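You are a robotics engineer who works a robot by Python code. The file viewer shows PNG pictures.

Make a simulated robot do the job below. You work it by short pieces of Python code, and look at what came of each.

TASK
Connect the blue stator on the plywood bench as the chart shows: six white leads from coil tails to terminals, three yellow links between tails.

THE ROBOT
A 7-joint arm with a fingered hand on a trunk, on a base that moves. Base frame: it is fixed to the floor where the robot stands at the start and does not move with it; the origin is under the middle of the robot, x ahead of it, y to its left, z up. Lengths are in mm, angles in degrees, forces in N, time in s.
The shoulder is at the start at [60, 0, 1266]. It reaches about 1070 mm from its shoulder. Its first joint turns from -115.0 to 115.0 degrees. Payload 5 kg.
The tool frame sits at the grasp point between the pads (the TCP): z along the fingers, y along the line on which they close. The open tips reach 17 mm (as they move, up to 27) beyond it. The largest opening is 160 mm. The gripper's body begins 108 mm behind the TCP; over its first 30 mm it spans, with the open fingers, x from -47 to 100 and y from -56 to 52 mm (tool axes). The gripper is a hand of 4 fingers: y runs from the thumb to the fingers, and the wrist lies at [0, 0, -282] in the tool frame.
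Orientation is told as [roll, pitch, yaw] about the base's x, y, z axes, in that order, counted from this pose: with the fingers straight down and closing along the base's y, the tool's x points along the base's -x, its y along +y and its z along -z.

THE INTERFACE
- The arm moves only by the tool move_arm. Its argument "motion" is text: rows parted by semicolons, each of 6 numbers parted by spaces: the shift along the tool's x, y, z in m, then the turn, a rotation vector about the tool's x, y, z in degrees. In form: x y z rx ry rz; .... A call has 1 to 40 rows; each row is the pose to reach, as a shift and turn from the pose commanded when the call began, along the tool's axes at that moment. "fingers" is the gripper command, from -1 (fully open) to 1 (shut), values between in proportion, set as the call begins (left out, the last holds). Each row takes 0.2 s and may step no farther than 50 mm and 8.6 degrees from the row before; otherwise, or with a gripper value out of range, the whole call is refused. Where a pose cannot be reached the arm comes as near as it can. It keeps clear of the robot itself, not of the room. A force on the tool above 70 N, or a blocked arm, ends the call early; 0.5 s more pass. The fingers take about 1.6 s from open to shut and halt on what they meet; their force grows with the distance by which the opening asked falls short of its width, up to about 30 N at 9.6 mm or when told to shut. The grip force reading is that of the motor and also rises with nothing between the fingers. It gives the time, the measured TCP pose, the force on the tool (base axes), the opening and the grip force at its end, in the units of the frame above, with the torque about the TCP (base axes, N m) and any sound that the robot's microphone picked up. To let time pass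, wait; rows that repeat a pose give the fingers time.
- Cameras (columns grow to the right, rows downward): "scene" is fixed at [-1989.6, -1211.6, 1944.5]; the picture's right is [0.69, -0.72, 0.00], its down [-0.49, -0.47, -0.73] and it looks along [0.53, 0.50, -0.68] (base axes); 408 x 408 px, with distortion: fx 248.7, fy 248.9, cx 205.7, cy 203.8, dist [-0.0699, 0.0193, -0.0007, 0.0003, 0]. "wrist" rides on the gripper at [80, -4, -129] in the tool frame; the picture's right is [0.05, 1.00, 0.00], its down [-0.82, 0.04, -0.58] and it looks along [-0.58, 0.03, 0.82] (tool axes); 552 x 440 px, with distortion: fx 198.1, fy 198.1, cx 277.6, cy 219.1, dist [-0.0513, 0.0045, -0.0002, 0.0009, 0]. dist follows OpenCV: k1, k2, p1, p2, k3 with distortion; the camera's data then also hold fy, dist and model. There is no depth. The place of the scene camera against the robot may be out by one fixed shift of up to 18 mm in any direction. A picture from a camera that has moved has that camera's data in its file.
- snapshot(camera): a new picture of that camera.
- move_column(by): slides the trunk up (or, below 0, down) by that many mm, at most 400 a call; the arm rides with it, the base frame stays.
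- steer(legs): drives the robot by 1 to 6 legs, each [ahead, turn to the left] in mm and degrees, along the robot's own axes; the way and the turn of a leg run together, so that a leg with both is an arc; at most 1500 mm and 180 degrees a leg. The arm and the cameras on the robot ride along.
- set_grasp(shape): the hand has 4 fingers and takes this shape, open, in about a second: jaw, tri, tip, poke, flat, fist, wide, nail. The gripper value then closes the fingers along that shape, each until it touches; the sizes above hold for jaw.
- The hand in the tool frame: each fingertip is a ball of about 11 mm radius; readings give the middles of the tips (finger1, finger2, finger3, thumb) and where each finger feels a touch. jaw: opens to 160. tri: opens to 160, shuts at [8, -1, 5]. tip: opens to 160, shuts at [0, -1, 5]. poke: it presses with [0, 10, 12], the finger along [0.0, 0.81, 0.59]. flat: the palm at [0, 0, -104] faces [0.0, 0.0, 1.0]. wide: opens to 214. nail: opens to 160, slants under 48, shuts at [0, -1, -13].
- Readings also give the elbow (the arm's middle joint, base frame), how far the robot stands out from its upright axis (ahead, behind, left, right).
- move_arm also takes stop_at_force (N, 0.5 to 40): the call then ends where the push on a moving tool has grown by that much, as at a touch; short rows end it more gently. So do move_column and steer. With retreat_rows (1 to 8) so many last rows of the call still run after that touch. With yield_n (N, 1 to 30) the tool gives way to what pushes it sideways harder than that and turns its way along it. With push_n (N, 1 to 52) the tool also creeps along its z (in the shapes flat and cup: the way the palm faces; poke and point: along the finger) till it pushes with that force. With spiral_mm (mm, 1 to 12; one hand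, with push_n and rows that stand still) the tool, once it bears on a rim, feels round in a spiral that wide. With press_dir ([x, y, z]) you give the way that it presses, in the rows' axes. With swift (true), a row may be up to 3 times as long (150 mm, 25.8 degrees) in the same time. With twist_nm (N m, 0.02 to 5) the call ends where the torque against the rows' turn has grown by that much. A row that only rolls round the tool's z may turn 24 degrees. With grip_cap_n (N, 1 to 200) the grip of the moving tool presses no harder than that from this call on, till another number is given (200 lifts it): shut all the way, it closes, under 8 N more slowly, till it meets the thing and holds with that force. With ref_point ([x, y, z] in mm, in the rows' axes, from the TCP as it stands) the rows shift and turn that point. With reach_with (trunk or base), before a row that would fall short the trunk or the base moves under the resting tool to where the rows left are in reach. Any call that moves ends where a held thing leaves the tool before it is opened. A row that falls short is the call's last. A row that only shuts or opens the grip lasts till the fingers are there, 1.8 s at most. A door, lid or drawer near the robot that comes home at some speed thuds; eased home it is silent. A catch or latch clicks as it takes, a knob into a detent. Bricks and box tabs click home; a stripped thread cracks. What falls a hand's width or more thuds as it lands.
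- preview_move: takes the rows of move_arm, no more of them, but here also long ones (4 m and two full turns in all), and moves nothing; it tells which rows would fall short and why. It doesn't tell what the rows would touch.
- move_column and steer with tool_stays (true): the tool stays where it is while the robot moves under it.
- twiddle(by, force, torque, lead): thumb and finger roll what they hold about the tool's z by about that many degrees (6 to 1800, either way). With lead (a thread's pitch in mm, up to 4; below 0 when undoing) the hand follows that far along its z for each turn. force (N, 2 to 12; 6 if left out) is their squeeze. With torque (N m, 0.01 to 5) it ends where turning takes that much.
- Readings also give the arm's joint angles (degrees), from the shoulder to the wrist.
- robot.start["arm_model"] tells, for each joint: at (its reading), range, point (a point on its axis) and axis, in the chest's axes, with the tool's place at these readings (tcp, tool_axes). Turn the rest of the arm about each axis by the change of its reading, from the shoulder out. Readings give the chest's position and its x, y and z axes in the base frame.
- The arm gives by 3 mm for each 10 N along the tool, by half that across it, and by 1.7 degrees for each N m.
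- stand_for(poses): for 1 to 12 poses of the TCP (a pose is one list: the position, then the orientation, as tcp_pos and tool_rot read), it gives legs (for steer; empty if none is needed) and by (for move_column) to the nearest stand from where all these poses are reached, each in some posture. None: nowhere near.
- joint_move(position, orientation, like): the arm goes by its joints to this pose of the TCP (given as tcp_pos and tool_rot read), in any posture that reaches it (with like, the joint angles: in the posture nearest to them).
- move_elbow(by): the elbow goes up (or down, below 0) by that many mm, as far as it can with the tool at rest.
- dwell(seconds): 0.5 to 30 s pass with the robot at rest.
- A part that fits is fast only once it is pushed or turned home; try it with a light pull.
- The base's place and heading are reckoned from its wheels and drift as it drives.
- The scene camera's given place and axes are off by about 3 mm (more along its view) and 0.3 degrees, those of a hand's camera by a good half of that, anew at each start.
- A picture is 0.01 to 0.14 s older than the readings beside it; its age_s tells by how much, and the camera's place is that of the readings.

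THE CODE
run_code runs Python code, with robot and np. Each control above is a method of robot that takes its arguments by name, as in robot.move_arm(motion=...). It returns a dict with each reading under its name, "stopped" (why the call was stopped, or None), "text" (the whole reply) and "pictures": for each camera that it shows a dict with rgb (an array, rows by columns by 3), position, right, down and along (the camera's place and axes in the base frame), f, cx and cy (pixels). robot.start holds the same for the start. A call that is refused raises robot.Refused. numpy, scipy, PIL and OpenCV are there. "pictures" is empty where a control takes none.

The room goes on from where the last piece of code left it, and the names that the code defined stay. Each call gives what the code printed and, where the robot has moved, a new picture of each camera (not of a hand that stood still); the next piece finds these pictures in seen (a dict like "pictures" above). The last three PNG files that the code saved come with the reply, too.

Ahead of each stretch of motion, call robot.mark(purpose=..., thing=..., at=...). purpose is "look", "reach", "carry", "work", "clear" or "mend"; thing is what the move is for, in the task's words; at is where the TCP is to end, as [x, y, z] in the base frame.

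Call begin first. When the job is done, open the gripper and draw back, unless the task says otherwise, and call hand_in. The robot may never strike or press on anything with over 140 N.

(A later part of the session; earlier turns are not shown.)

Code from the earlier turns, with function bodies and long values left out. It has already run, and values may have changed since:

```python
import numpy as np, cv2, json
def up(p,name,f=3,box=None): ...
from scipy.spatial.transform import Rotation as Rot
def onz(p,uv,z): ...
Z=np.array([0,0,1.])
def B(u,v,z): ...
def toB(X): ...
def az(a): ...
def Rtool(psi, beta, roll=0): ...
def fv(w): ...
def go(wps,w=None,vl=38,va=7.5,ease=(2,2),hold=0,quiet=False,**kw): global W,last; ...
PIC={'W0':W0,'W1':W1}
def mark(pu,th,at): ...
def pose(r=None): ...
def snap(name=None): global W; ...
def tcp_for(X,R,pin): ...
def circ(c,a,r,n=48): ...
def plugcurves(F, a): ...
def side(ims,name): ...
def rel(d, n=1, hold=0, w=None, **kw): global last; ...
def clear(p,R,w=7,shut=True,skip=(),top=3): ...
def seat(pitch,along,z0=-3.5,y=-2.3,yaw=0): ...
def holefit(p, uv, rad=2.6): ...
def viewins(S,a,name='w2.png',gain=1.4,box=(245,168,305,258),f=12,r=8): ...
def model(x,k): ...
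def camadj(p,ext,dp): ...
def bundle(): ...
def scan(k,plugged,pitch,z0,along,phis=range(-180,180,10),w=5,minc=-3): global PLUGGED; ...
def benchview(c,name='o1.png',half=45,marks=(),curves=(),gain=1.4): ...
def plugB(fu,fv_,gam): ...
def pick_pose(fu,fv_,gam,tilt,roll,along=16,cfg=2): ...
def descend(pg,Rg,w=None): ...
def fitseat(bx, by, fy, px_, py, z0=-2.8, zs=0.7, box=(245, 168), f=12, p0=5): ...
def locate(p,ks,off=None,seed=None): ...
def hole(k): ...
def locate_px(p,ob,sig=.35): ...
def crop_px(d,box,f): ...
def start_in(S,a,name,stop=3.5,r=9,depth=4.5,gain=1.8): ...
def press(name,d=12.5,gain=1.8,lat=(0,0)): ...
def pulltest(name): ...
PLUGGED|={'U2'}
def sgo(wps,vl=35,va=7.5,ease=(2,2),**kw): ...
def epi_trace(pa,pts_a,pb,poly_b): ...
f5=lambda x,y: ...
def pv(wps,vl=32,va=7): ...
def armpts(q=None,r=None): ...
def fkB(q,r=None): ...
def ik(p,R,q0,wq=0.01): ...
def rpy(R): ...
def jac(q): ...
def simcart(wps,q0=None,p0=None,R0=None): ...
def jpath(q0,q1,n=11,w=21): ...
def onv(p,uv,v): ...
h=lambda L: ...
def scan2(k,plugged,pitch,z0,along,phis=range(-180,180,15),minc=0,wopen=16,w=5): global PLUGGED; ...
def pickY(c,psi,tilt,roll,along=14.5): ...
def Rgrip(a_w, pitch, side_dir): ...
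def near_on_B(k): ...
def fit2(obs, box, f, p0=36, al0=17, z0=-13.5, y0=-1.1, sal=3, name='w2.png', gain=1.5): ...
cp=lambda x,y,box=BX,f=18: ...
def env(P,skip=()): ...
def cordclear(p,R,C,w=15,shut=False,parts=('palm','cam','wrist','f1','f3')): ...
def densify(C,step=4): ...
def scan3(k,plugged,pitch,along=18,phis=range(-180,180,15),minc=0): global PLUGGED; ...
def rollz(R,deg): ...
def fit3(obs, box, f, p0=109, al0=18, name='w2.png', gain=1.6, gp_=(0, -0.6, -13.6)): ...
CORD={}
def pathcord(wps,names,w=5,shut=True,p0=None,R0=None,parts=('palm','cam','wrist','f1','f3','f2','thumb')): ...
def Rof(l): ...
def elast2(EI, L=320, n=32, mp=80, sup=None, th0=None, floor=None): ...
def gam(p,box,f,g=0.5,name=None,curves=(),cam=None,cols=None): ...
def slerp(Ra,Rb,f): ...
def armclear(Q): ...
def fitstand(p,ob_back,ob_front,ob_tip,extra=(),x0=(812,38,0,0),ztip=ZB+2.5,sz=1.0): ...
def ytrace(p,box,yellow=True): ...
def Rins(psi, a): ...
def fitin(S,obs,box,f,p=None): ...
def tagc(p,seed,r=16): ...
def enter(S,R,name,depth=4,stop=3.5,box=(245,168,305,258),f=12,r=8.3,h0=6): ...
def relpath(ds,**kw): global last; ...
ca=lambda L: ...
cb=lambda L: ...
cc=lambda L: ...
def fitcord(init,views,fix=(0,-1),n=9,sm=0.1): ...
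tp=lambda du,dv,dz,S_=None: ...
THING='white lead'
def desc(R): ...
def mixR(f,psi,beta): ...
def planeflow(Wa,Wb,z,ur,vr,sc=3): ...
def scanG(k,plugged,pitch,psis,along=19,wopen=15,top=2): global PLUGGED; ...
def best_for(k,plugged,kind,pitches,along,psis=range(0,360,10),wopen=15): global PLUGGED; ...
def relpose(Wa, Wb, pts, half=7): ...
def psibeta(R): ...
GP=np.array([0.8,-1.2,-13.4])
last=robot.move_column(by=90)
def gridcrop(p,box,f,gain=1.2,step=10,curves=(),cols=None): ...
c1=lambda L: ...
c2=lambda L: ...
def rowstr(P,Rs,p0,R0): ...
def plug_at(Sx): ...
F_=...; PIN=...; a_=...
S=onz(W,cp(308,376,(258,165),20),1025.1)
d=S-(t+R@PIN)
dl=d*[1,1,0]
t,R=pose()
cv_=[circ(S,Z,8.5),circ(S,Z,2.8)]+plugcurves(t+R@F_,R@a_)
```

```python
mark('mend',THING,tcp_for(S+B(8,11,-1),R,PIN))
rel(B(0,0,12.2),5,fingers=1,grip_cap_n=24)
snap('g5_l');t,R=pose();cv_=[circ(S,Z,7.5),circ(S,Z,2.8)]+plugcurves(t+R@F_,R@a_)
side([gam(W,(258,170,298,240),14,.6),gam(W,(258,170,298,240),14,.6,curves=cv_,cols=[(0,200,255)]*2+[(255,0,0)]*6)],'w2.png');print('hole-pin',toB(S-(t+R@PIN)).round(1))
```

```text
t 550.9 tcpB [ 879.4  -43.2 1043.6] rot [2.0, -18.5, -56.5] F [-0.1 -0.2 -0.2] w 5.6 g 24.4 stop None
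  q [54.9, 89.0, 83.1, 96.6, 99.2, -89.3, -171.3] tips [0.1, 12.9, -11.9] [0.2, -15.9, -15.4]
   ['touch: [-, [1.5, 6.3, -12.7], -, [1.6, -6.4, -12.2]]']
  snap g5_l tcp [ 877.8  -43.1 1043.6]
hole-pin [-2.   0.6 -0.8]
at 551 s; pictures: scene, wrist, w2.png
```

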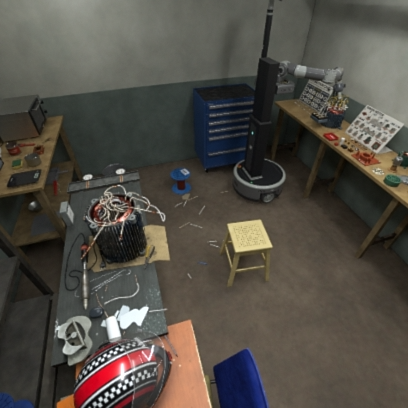

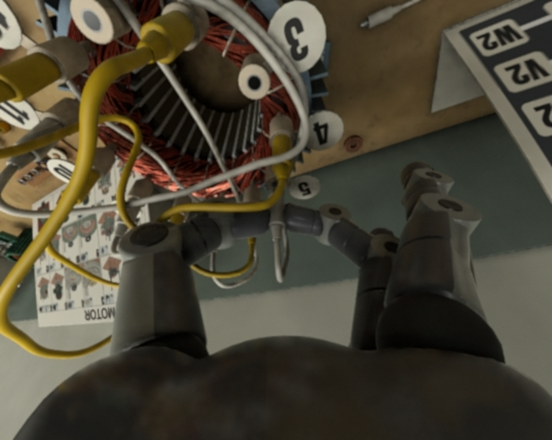

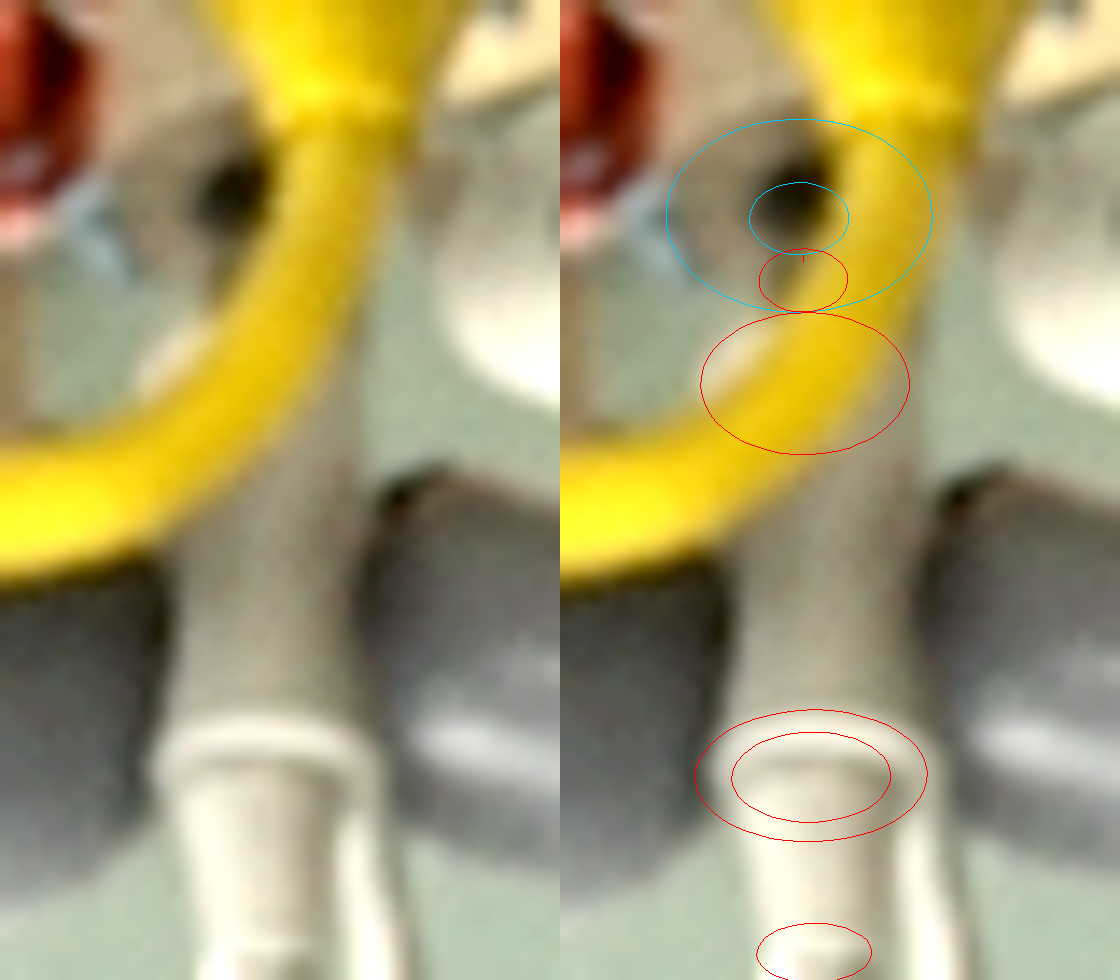

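```python
P0=t+R@PIN;Ra=Rins(149,a_);Rb=Rins(141,a_)
wps=[(tcp_for(P0+az(62)*5+[0,0,-1],Ra,PIN),Ra),(tcp_for(P0+az(62)*11.5+[0,0,-1.5],Rb,PIN),Rb),(tcp_for(P0+az(62)*17+[0,0,-4],Rb,PIN),Rb)]
sgo(wps,vl=3.5,va=2.5,ease=(0,1),stop_at_force=3,fingers=1,grip_cap_n=24)
snap('g5_m');gam(W,(240,150,320,240),11,.65,'w2.png')
```

```text
t 552.9 tcpB [ 885.6  -29.  1040.3] rot [2.1, -18.5, -68.9] F [-0.8  0.6  0.5] w 5.6 g 23.9 stop None
  q [49.8, 87.0, 80.5, 93.6, 100.9, -91.5, -155.9] tips [0.1, 12.9, -11.9] [0.2, -15.9, -15.4]
  rows 8 err [-0.1  0.3  0.7] [-0.17  0.03  0.26]
   ['touch: [-, [0.7, 6.1, -12.7], -, [1.4, -6.2, -12.8]]', "joints allow a turn about the tool's z of: [360.0, -10.0]"]
  snap g5_m tcp [ 884.7  -28.5 1040.5]
at 553 s; pictures: scene, wrist, w2.png
```

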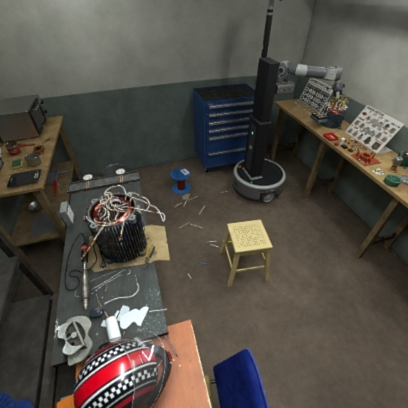

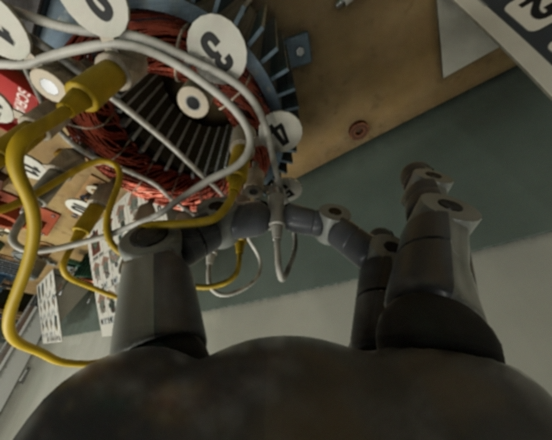

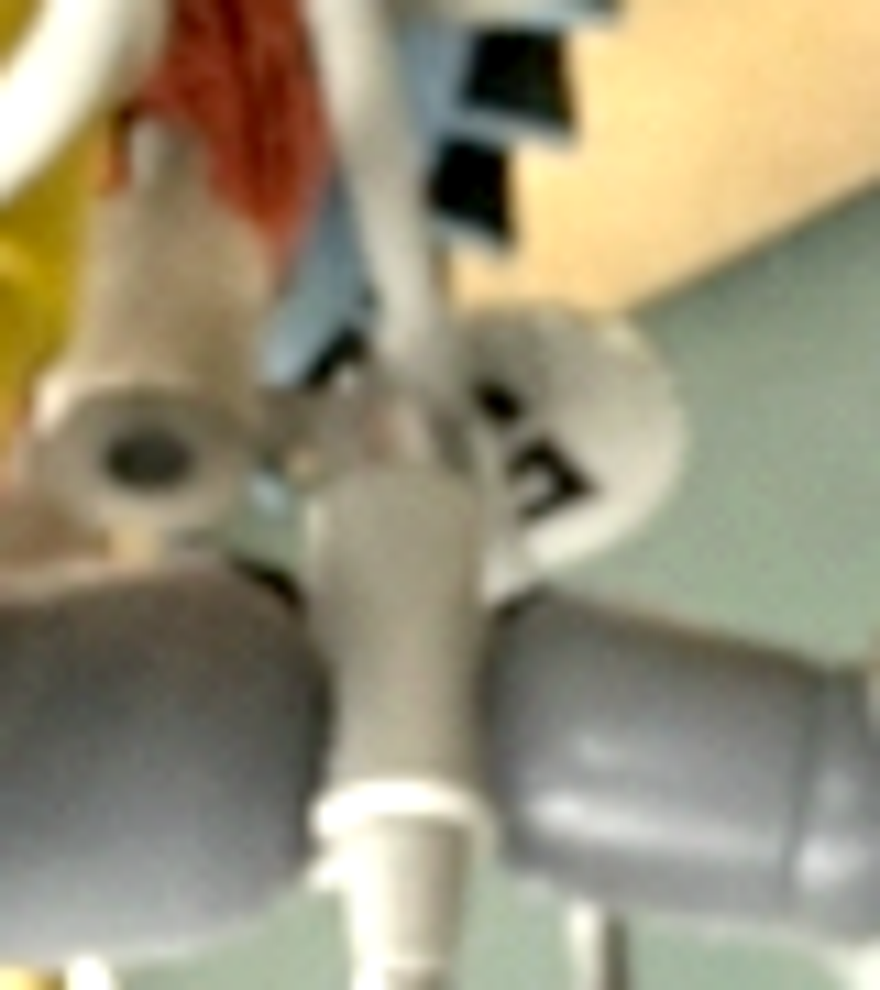

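```python
t,R=pose()
L_,o_=locate(W,['5','3'],seed={'5':cp(148,458,(240,150),11)});S=onz(W,o_['5'],1024.6);print(toB(S),toB(L_['5']))
P0=t+R@PIN
wps=[(tcp_for(P0*.75+S*.25+[0,0,4.5],R,PIN),R),(tcp_for(S+[0,0,2.5],R,PIN),R)]
sgo(wps,vl=4.5,ease=(0,1),fingers=1,grip_cap_n=24)
snap('g5_n');t,R=pose();cv_=[circ(S,Z,7.5),circ(S,Z,2.8)]+plugcurves(t+R@F_,R@a_)
side([gam(W,(255,160,305,230),14,.6),gam(W,(255,160,305,230),14,.6,curves=cv_,cols=[(0,200,255)]*2+[(255,0,0)]*6)],'w2.png');print('hole-pin',toB(S-(t+R@PIN)).round(1))
```

```text
shift [ 0.3 -1.7 -2.5] [0.02 0.02 0.01] res {'5': [-0.0, 0.1], '3': [0.0, -0.1]}
[ 871.0059471   -42.39857569 1024.6       ] [ 871.08506073  -42.46999465 1024.61601251]
t 554.2 tcpB [ 877.1  -43.4 1044.1] rot [2.1, -18.5, -68.9] F [ 0.3 -0.2  0.5] w 5.6 g 24.5 stop None
  q [52.3, 86.2, 81.1, 95.6, 101.6, -91.8, -156.5] tips [0.1, 12.9, -11.9] [0.2, -15.9, -15.4]
  rows 5 err [ 1.5 -0.  -0.7] [-0.02  0.05 -0.03]
   ['touch: [-, [1.1, 6.4, -11.8], -, [0.7, -7.0, -12.3]]', "joints allow a turn about the tool's z of: [360.0, -10.0]"]
  snap g5_n tcp [ 875.5  -43.2 1044.5]
hole-pin [ 0.1 -0.2 -2.2]
at 554 s; pictures: scene, wrist, w2.png
```

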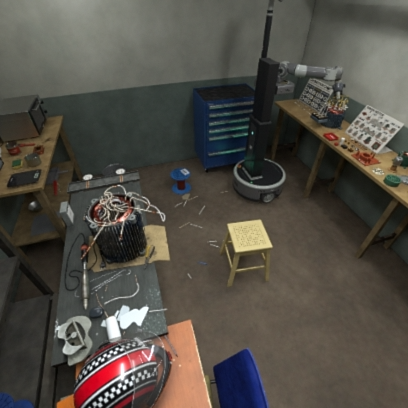

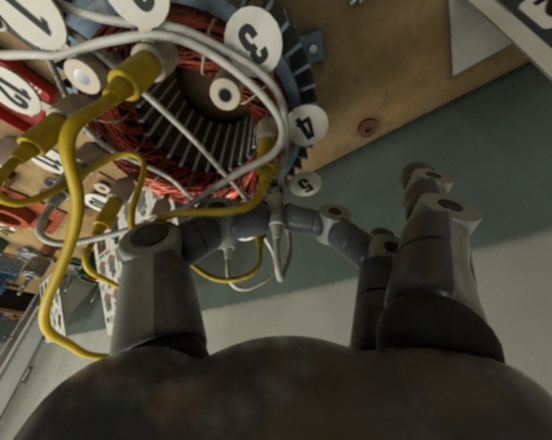

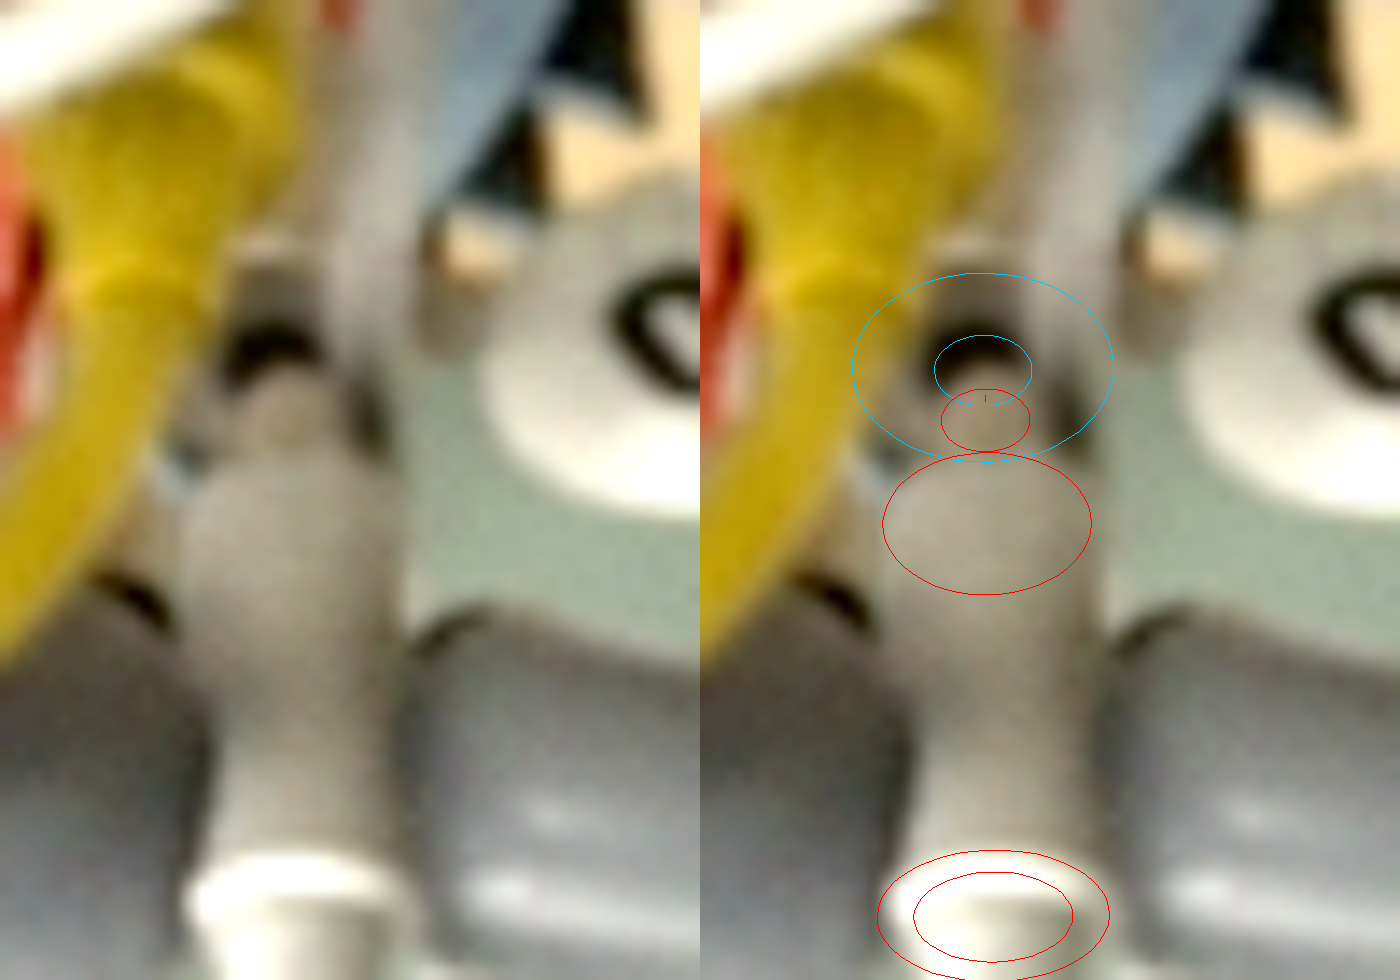

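```python
def ik_from(q,p,R,lock=None,n=60):
    q=np.array(q,float)
    for it in range(n):
        p_,R_=fkB(q);e=np.r_[p-p_,Rot.from_matrix(R@R_.T).as_rotvec(degrees=True)*5];J=jac(q).copy()
        if lock is not None: J[:,lock]=0
        q=q+np.clip(J.T@np.linalg.solve(J@J.T+0.05*np.eye(6),e),-5,5)
    return q,np.abs(e).max()
q0=np.array(last['joint angles']);t0,R0=fkB(q0)
Rn=Rot.from_rotvec(Z*np.radians(31)).as_matrix()@R0
for q3 in (40,50,60,70,80,90,100,110,120):
    q=q0.copy();q[2]=q3;q,e=ik_from(q,t0,Rn,lock=2);print(q.round(),round(e,2),armpts(q)[3].round())
for psi in (160,165,170,175):
    R5=Rins(psi,a_);p5=tcp_for(S+[0,0,-10],R5,PIN);print(psi,clear(p5,R5,6,True,top=2),clear(p5,R5,14,False,top=1),{k:cordclear(p5,R5,CORD[k],7,True,('thumb','f2','palm')) for k in ('Y104','Y612')})
```

```text
[  39.   53.   40.   98.  129.  -35. -217.] 0.0 [ 496. -136. 1562.]
[  45.   58.   50.   98.  120.  -43. -210.] 0.0 [ 489. -173. 1535.]
[  51.   65.   60.   98.  113.  -53. -204.] 0.0 [ 481. -208. 1497.]
[  55.   74.   70.   98.  107.  -65. -200.] 0.0 [ 472. -239. 1445.]
[  58.   85.   80.   98.  102.  -78. -196.] 0.0 [ 465. -258. 1381.]
[  59.   96.   90.   98.   98.  -92. -194.] 0.0 [ 459. -261. 1311.]
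[  58.  108.  100.   98.   95. -105. -192.] 0.0 [ 456. -245. 1243.]
[  55.  118.  110.   98.   92. -118. -191.] 0.0 [ 457. -217. 1186.]
[  51.  126.  120.   98.   90. -128. -191.] 0.0 [ 459. -182. 1144.]
160 [(6.2, 'f2', 'tails'), (10.5, 'thumb', 'plug6')] [(7.6, 'f2', 'tails')] {'Y104': (-14.4, 'thumb'), 'Y612': (-6.0, 'thumb')}
165 [(6.2, 'f2', 'tails'), (8.6, 'thumb', 'plug6')] [(7.5, 'f2', 'tails')] {'Y104': (-11.1, 'thumb'), 'Y612': (-10.2, 'thumb')}
170 [(6.2, 'f2', 'tails'), (6.6, 'thumb', 'plug6')] [(6.2, 'thumb', 'plug6')] {'Y104': (-7.4, 'thumb'), 'Y612': (-14.2, 'thumb')}
175 [(4.0, 'thumb', 'plug6'), (6.2, 'f2', 'tails')] [(3.9, 'thumb', 'plug6')] {'Y104': (-3.3, 'thumb'), 'Y612': (-14.0, 'thumb')}
at 554 s; pictures: none, as the robot has not moved
```

```python
t,R=pose();P0=t+R@PIN+az(51)*-0.4
Ra=Rot.from_rotvec(Z*np.radians(12)).as_matrix()@R
mark('mend',THING,tcp_for(P0+[0,0,-9],Ra,PIN))
wps=[(tcp_for(P0+[0,0,-4],R,PIN),R),(tcp_for(P0+[0,0,-6],slerp(R,Ra,.6),PIN),slerp(R,Ra,.6)),(tcp_for(P0+[0,0,-10],Ra,PIN),Ra)]
go(wps,vl=2,va=3,ease=(0,0),hold=1,stop_at_force=9,fingers=1,grip_cap_n=24)
snap('g5_o');t,R=pose();cv_=[circ(S,Z,7.5),circ(S,Z,2.8)]+plugcurves(t+R@F_,R@a_)
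side([gam(W,(255,170,305,240),14,.6),gam(W,(255,170,305,240),14,.6,curves=cv_,cols=[(0,200,255)]*2+[(255,0,0)]*6)],'w2.png');print('hole-pin',toB(S-(t+R@PIN)).round(1))
```

```text
t 556.0 tcpB [ 876.1  -42.9 1035.7] rot [2.3, -18.5, -57.2] F [ 0.4 -0.5  3.3] w 5.7 g 23.9 stop None
  q [54.9, 89.1, 82.9, 96.9, 99.1, -89.1, -170.4] tips [0.1, 12.9, -11.9] [0.3, -14.5, -15.1]
  rows 8 err [ 0.7 -0.4  1.2] [ 0.14 -0.17 -0.32]
   ['touch: [-, [0.5, 6.8, -11.7], -, [1.3, -5.9, -12.4]]', "joints allow a turn about the tool's z of: [360.0, 0.0]"]
  snap g5_o tcp [ 877.3  -42.9 1037. ]
hole-pin [-1.6  0.5  5.3]
at 556 s; pictures: scene, wrist, w2.png
```

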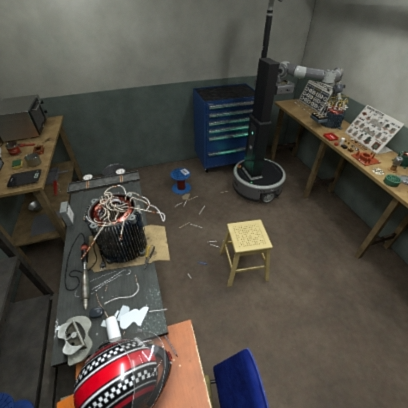

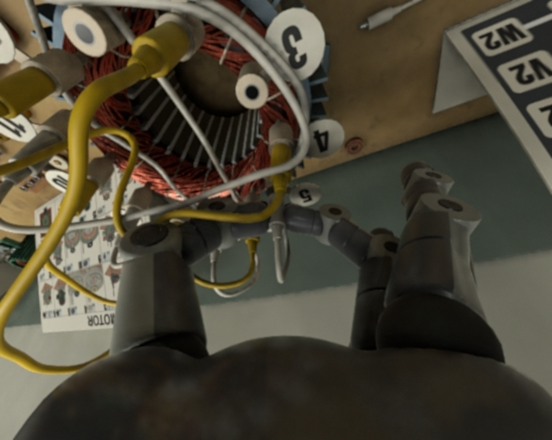

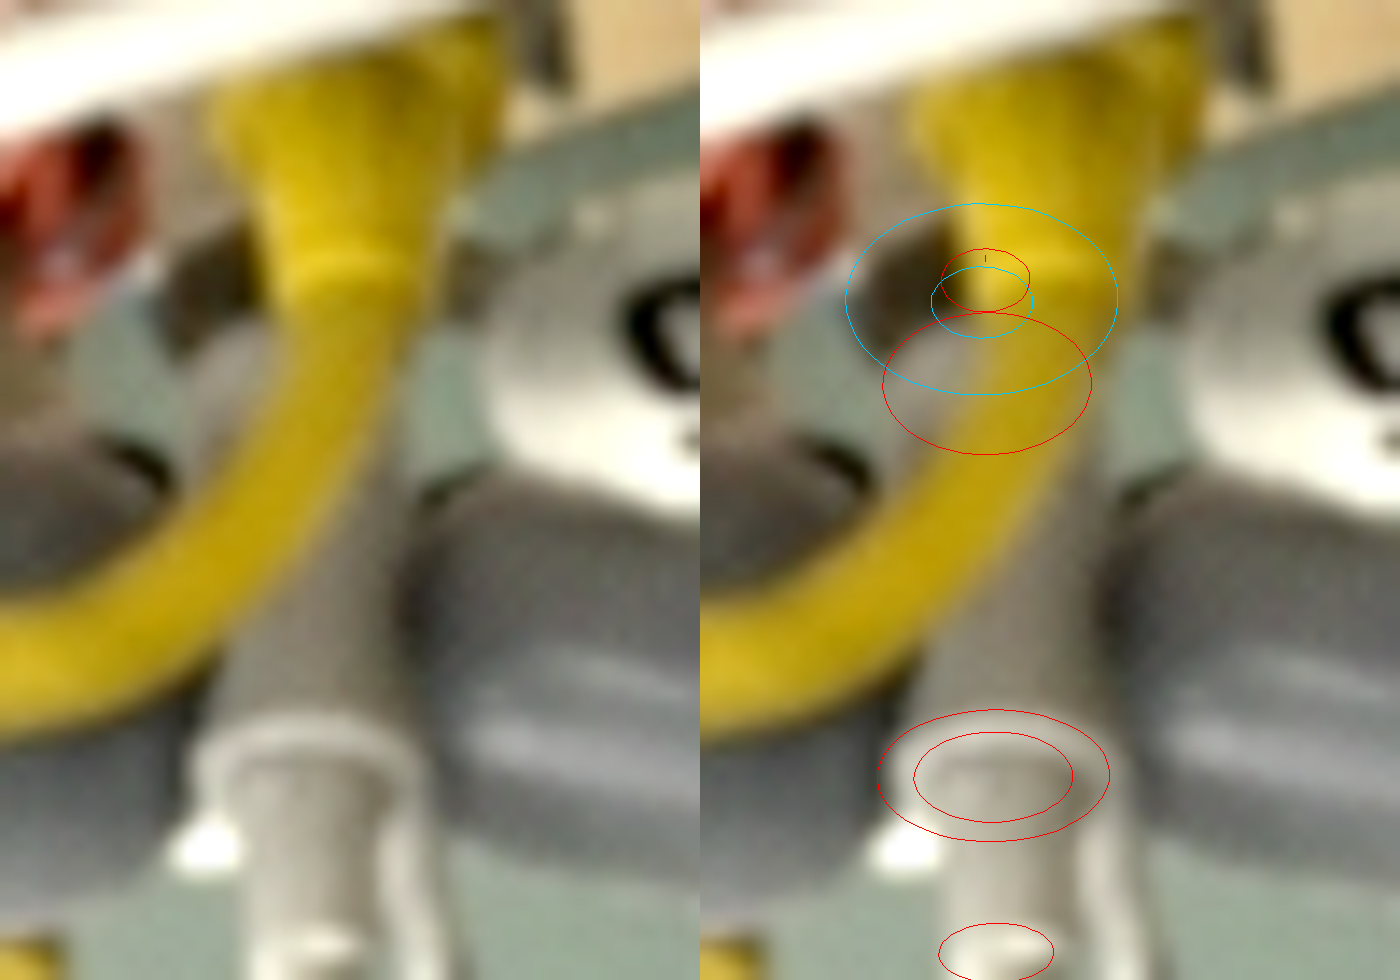

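```python
rel(B(0,0,-2.6),2,hold=1,fingers=1,grip_cap_n=24)
snap('g5_p');t,R=pose();Fz=last['contact_force'][2]
C=t+R@(F_-a_*20)   # grip point on the plug's axis
relpath([B(0,0,0.3*Fz)]*2,fingers=fv(14))
snap('g5_q');t,R=pose()
side([gam(PIC['g5_p'],(255,170,305,240),14,.6),gam(W,(255,170,305,240),14,.6)],'w2.png')
```

```text
t 556.7 tcpB [ 876.7  -42.5 1034.5] rot [2.1, -18.8, -57.1] F [ 0.5 -0.7  8.2] w 5.9 g 23.9 stop None
  q [54.9, 89.2, 82.7, 96.8, 98.8, -88.9, -170.5] tips [0.1, 12.9, -11.9] [0.3, -14.5, -15.1]
   ['touch: [-, [1.0, 5.8, -12.0], -, [2.2, -6.1, -12.7]]']
  snap g5_p tcp [ 876.8  -43.5 1036.1]
t 557.6 tcpB [ 878.3  -43.1 1034.5] rot [2.2, -18.4, -57.2] F [ 0.3 -0.1 -0.4] w 13.7 g 0.0 stop None
  q [54.8, 89.2, 82.5, 96.8, 98.8, -88.8, -170.4] tips [0.0, 19.0, -11.9] [0.5, -19.6, -14.2]
   []
  snap g5_q tcp [ 877.   -41.8 1034.3]
at 558 s; pictures: scene, wrist, w2.png
```

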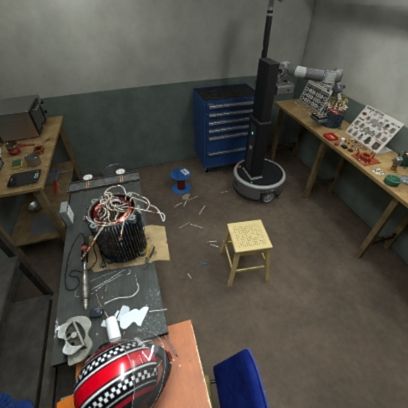

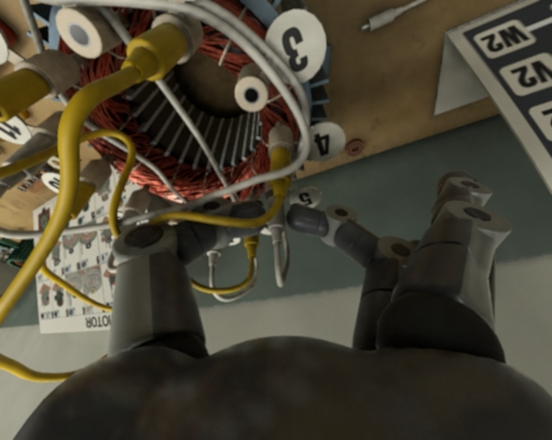

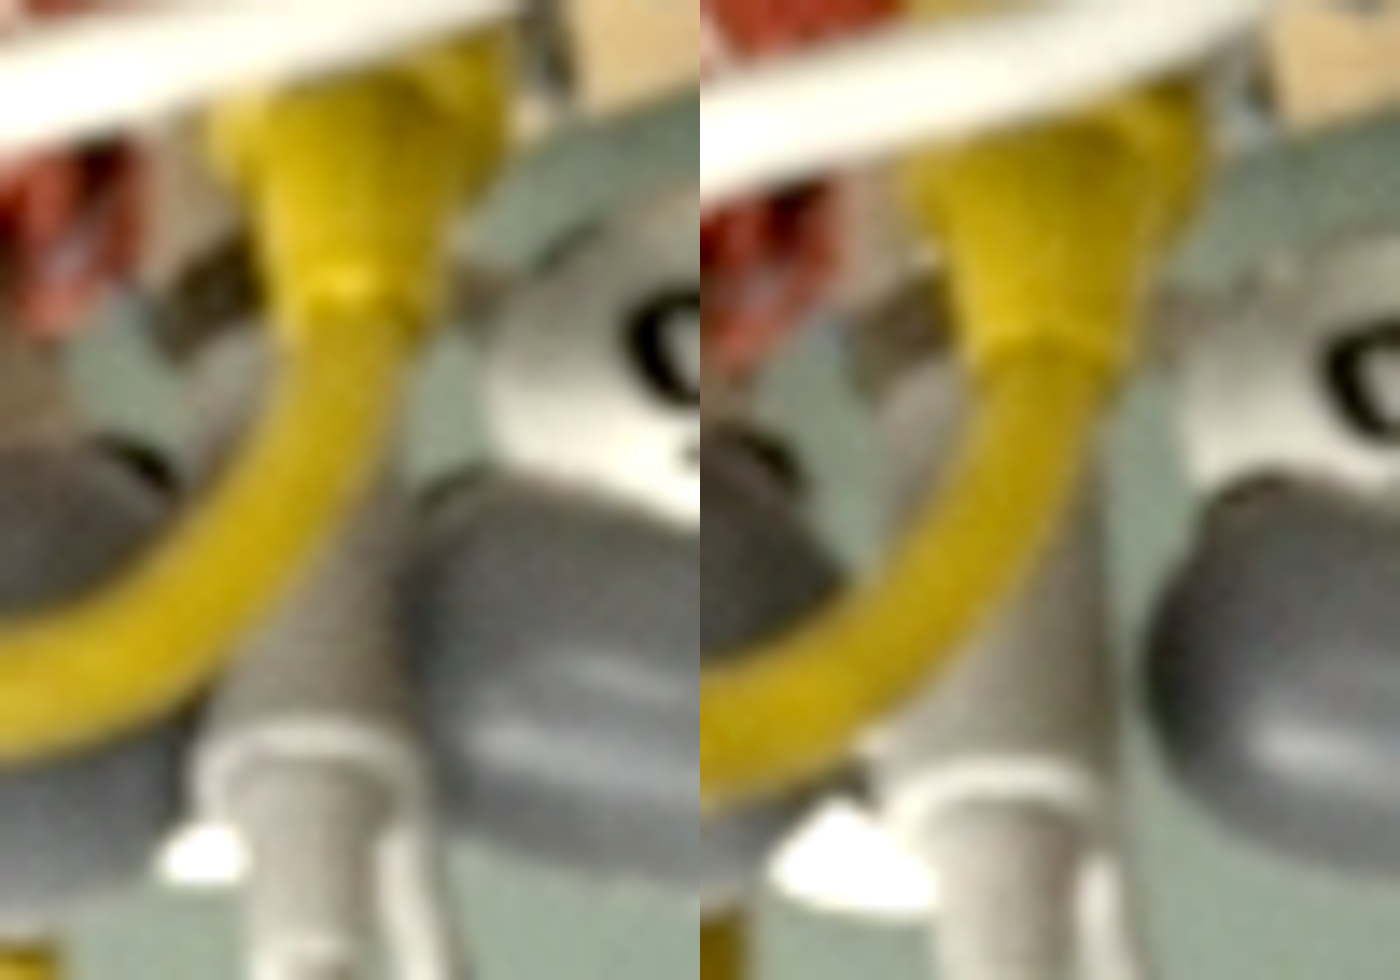

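```python
Rb=Rtool(123,-18.4,1.0);pb=S+B(0.3,0,4.6+19.5)-Rb@GP
print(toB(pb),clear(pb,Rb,14,False,top=2))
Rm=slerp(R,Rb,.5)
sgo([(S+B(0.3,0,23.5)-Rm@GP,Rm),(pb,Rb)],vl=4,va=6,ease=(1,1),stop_at_force=3)
snap('g5_r');t,R=pose();cv_=[circ(S,Z,7.5),circ(S,Z,2.8)]+plugcurves(S+[0,0,4.6],-Z)
side([gam(W,(255,170,305,245),14,.6),gam(W,(255,170,305,245),14,.6,curves=cv_,cols=[(0,200,255)]*2+[(255,0,0)]*6)],'w2.png')
```

```text
[ 875.21170276  -45.81060781 1036.26042165] [(11.2, 'f2', 'tails'), (15.9, 'f2', 'tags')]
t 559.5 tcpB [ 874.7  -46.6 1034.8] rot [1.2, -18.5, -86.9] F [0.2 0.7 0.1] w 14.1 g 0.0 stop None
  q [47.2, 83.4, 76.4, 91.1, 106.3, -94.8, -137.2] tips [-0.2, 17.2, -11.9] [0.5, -19.6, -14.2]
  rows 7 err [-0.5 -0.8 -1.5] [-0.1  -0.14 -0.02]
   ["joints allow a turn about the tool's z of: [350.0, -40.0]"]
  snap g5_r tcp [ 873.6  -46.1 1036.3]
at 559 s; pictures: scene, wrist, w2.png
```

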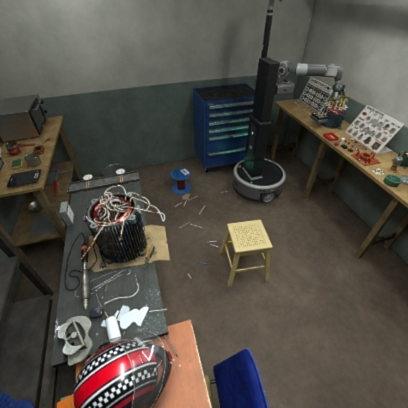

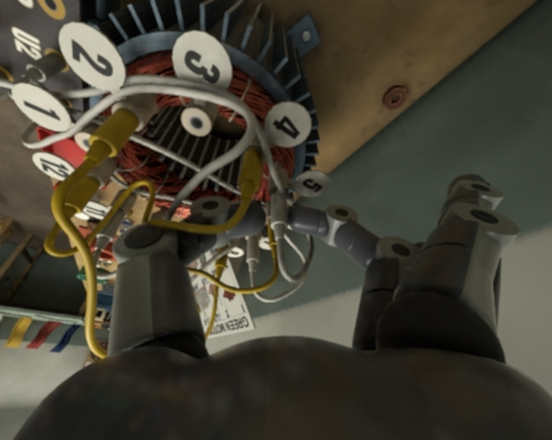

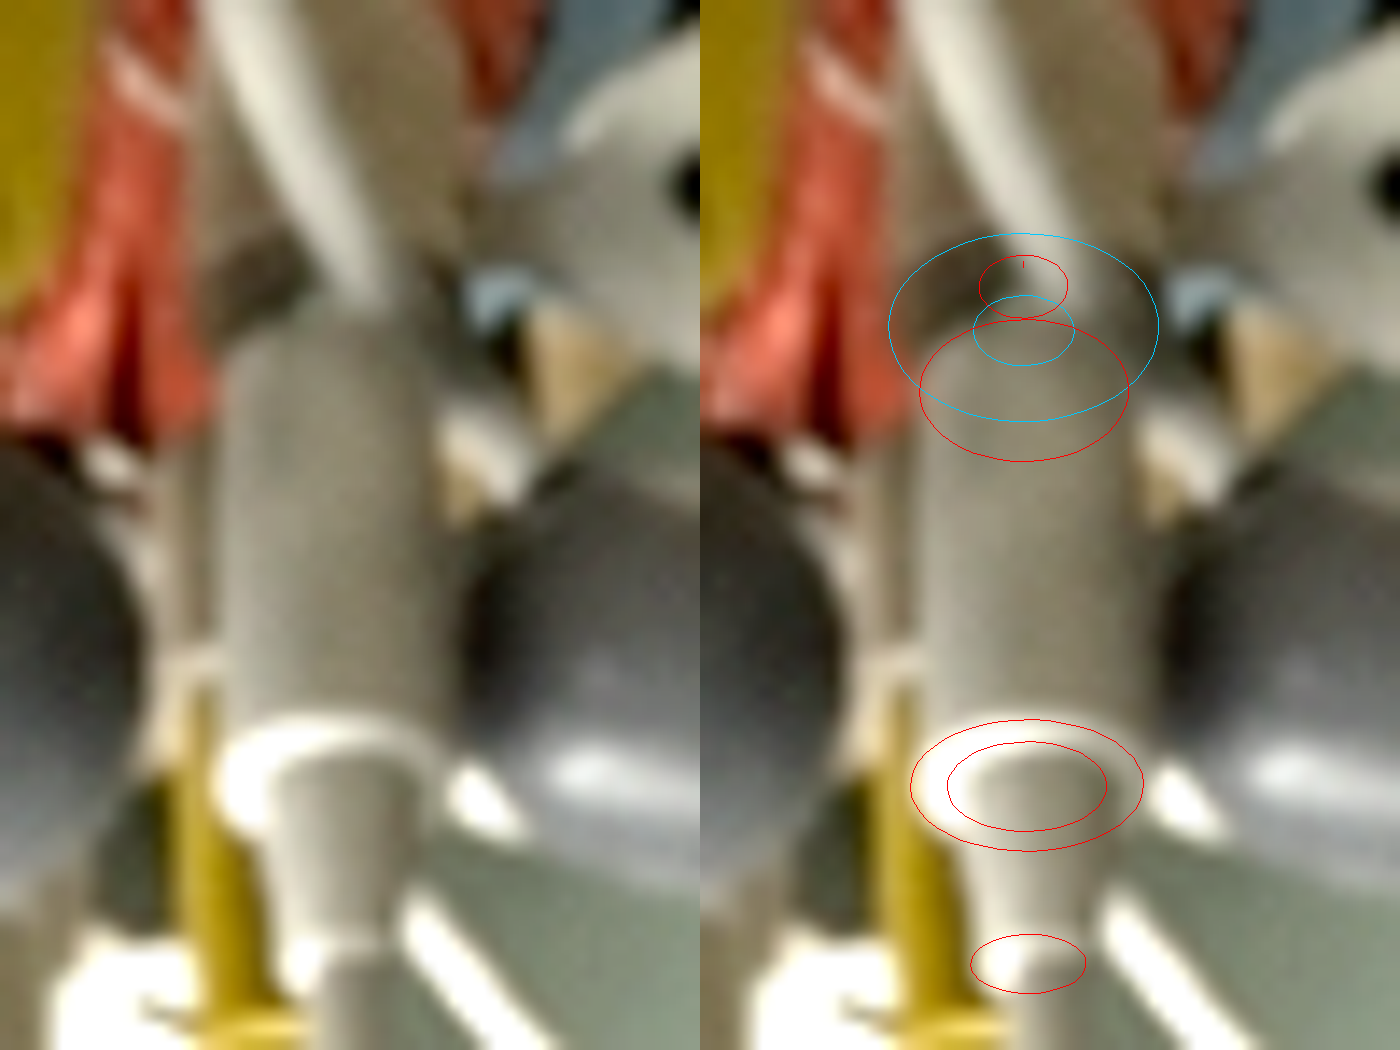

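```python
t,R=pose();d=R[:,1]*1.3
relpath([d,d,d],fingers=1,grip_cap_n=24)
snap('g5_s');t,R=pose()
ax=S+B(0,0,0);Cg=t+R@GP
def turn_about(t,R,C,deg,dz=0):
    Q=Rot.from_rotvec(Z*np.radians(deg)).as_matrix();return (C+Q@(t-C)+[0,0,dz],Q@R)
go([turn_about(t,R,Cg,6,1.0),turn_about(t,R,Cg,14,1.2),turn_about(t,R,Cg,23,1.2)],vl=3,va=5,ease=(1,1),hold=1,stop_at_force=9)
snap('g5_t');side([gam(PIC['g5_s'],(255,170,305,245),14,.6),gam(W,(255,170,305,245),14,.6)],'w2.png')
```

```text
t 560.7 tcpB [ 876.1  -46.5 1035.1] rot [1.2, -18.5, -86.8] F [-0.  -0.6  0.7] w 5.7 g 24.1 stop None
  q [47.0, 83.4, 76.5, 90.8, 106.3, -94.8, -137.4] tips [0.6, 12.7, -11.4] [-0.2, -14.5, -14.8]
   ['mean force: [-0.26, -0.66, -0.12]', 'touch: [-, [2.0, 6.1, -11.4], -, [2.7, -6.0, -11.7]]']
  snap g5_s tcp [ 876.4  -45.8 1035.2]
t 562.3 tcpB [ 879.1  -44.4 1037.8] rot [1.0, -18.2, -63.6] F [2.4 1.7 1. ] w 5.2 g 24.3 stop None
  q [52.7, 88.0, 81.3, 95.2, 100.3, -91.3, -162.4] tips [0.6, 12.7, -11.4] [-0.2, -14.5, -14.8]
  rows 7 err [ 1.7 -0.4  1.4] [0.08 0.32 0.07]
   ['touch: [-, [2.7, 5.2, -11.0], -, [2.9, -5.8, -12.3]]', "joints allow a turn about the tool's z of: [360.0, -10.0]"]
  snap g5_t tcp [ 876.5  -43.8 1035.9]
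at 562 s; pictures: scene, wrist, w2.png
```

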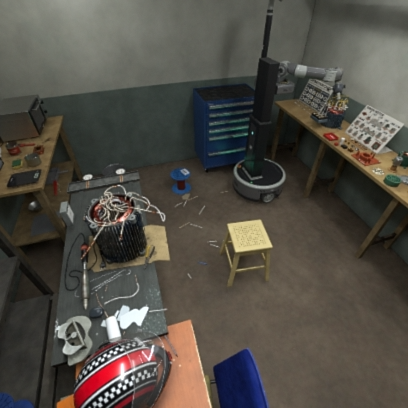

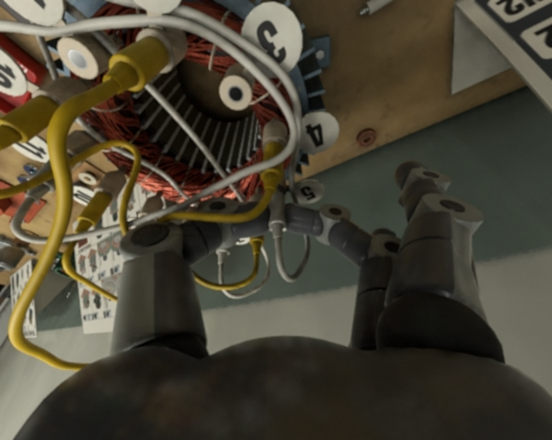

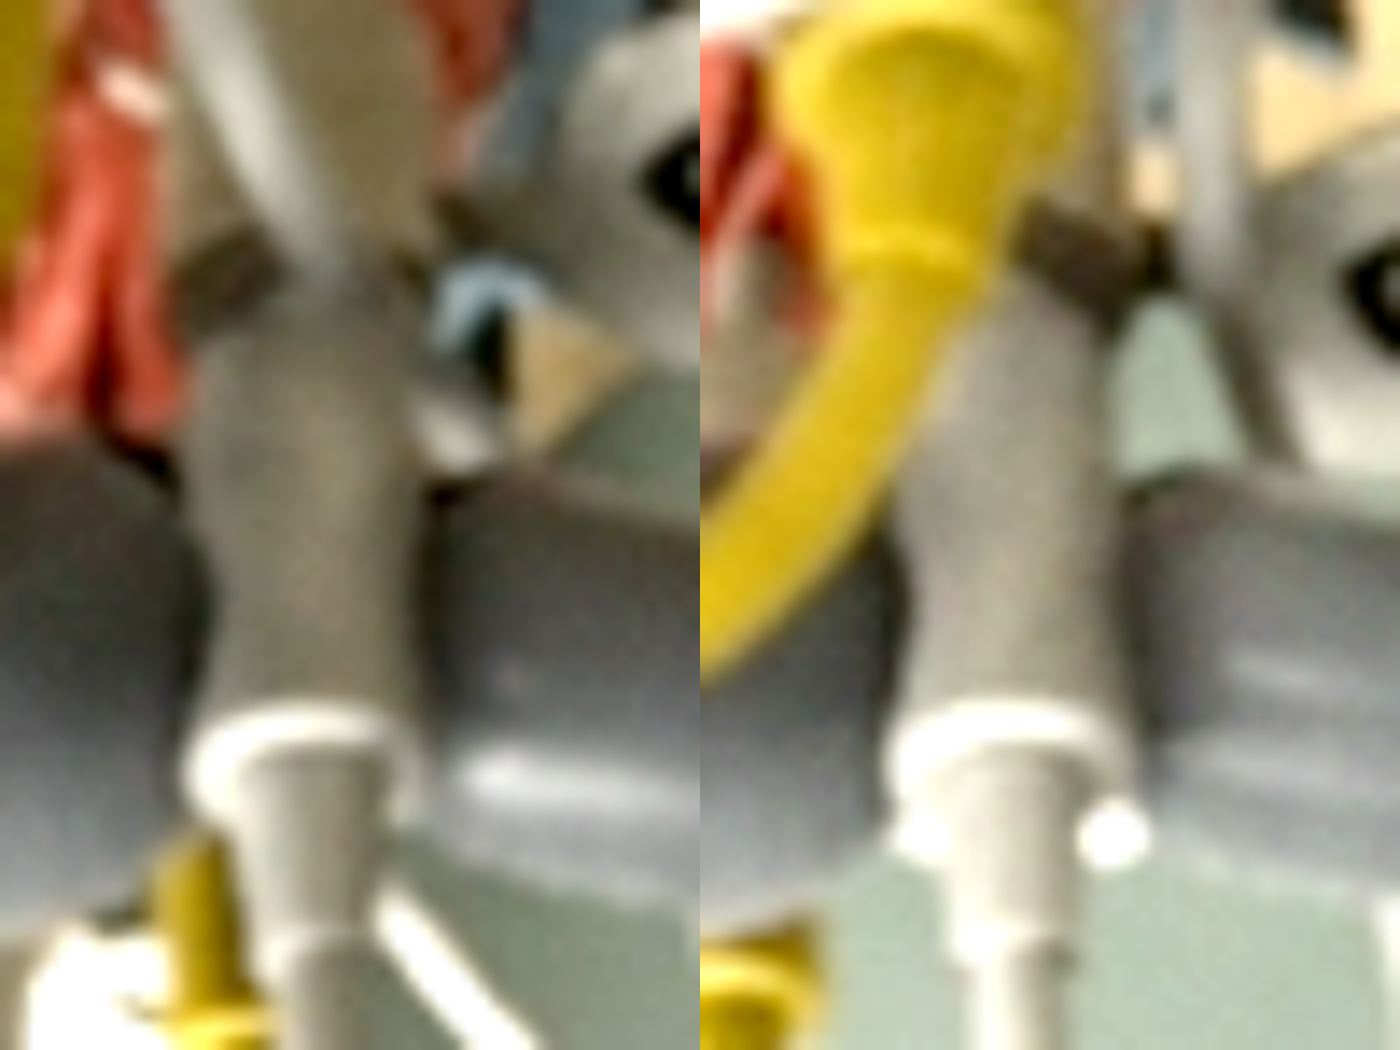

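```python
mark('work',THING,t+[0,0,-5])
rel(B(0.9,0.3,-10),6,hold=2,stop_at_force=17,grip_cap_n=26,fingers=1)
snap('g5_u');gam(W,(255,170,305,245),14,.6,'w2.png')
```

```text
t 564.1 tcpB [ 877.9  -45.1 1031.2] rot [1.1, -18.3, -63.8] F [0.1 0.7 8.6] w 5.4 g 25.9 stop None
  q [52.5, 88.3, 80.9, 94.9, 99.7, -90.7, -162.6] tips [0.6, 12.7, -11.4] [-0.2, -14.5, -14.8]
   ['mean force: [1.2, 0.56, 8.18]', 'touch: [-, [3.1, 6.5, -9.9], -, [3.9, -6.5, -10.0]]', 'heard: snap']
  snap g5_u tcp [ 876.4  -45.1 1031.1]
at 564 s; pictures: scene, wrist, w2.png
```

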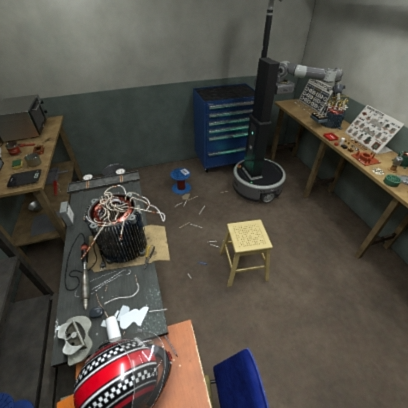

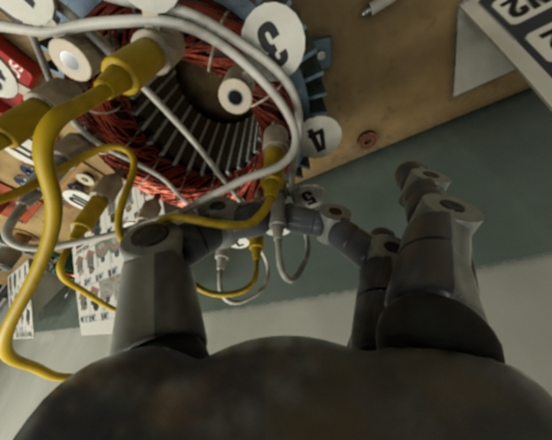

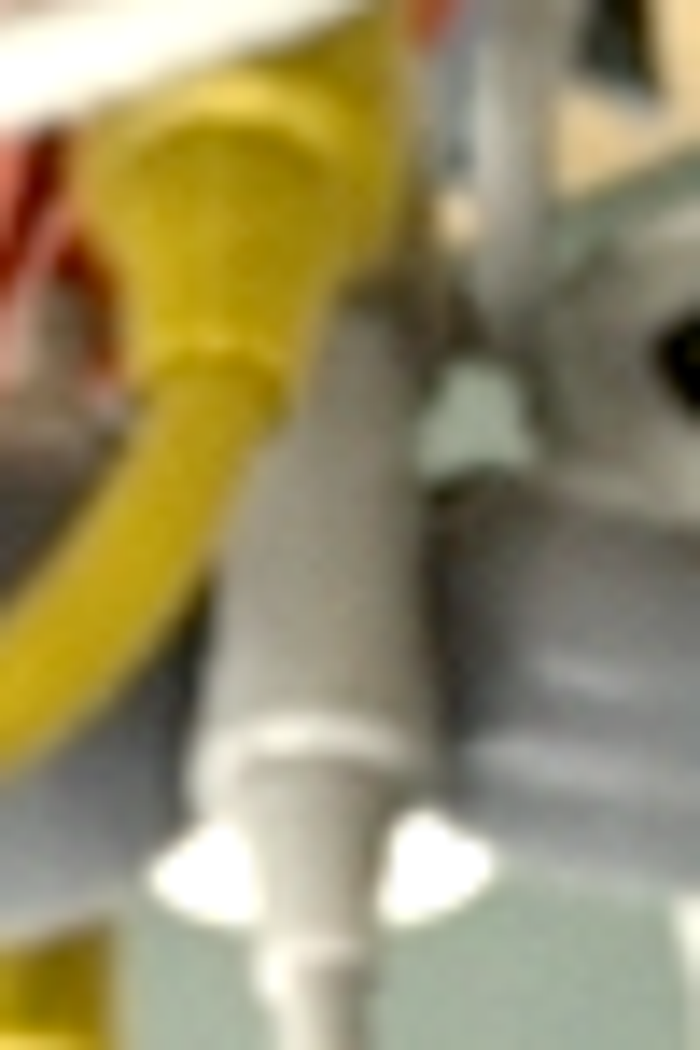

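```python
rel(B(0,0,4.2),2,hold=2)
PLUGGED.add('5')
if 'pop' not in last['text']:
    t,R=pose();mark('clear',THING,t+[0,0,90])
    relpath([B(0,0,-1.2)]*2,fingers=fv(17))
    t,R=pose();X=az(146);Y=az(56)
    go([(t+X*7+[0,0,10],R),(t+X*11+[0,0,38],R),(t+X*12+Y*10+[0,0,78],R)],vl=9,ease=(1,1),stop_at_force=3.5)
snap('g5_v');up(W,'w1.png',2)
```

```text
t 565.0 tcpB [ 877.8  -45.  1031.6] rot [0.9, -18.3, -63.6] F [ 0.3  1.3 -0.1] w 4.8 g 25.5 stop None
  q [52.4, 88.1, 80.8, 94.9, 99.9, -90.7, -162.4] tips [0.6, 12.7, -11.4] [-0.2, -14.5, -14.8]
   ['mean force: [0.15, 0.28, 1.18]', 'touch: [-, [3.5, 5.7, -9.7], -, [3.1, -6.0, -10.7]]']
t 565.9 tcpB [ 879.8  -45.1 1030.7] rot [0.9, -18.3, -63.7] F [-0.5 -0.1  0.3] w 16.5 g 0.0 stop None
  q [52.3, 88.2, 80.7, 94.6, 99.8, -90.7, -162.5] tips [0.4, 20.0, -11.8] [0.3, -21.8, -13.5]
   []
t 569.6 tcpB [ 874.7  -29.3 1107.9] rot [0.9, -18.3, -63.6] F [ 1.4  0.2 -0.1] w 17.6 g 0.1 stop None
  q [52.1, 80.7, 84.9, 96.6, 109.5, -95.3, -160.2] tips [0.1, 18.9, -10.6] [0.3, -21.8, -13.5]
  rows 11 err [-0.7  0.9 -0.8] [-0.   0.   0.1]
   ["joints allow a turn about the tool's z of: [360.0, -10.0]"]
  snap g5_v tcp [ 873.7  -29.  1108.1]
at 570 s; pictures: scene, wrist, w1.png
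```

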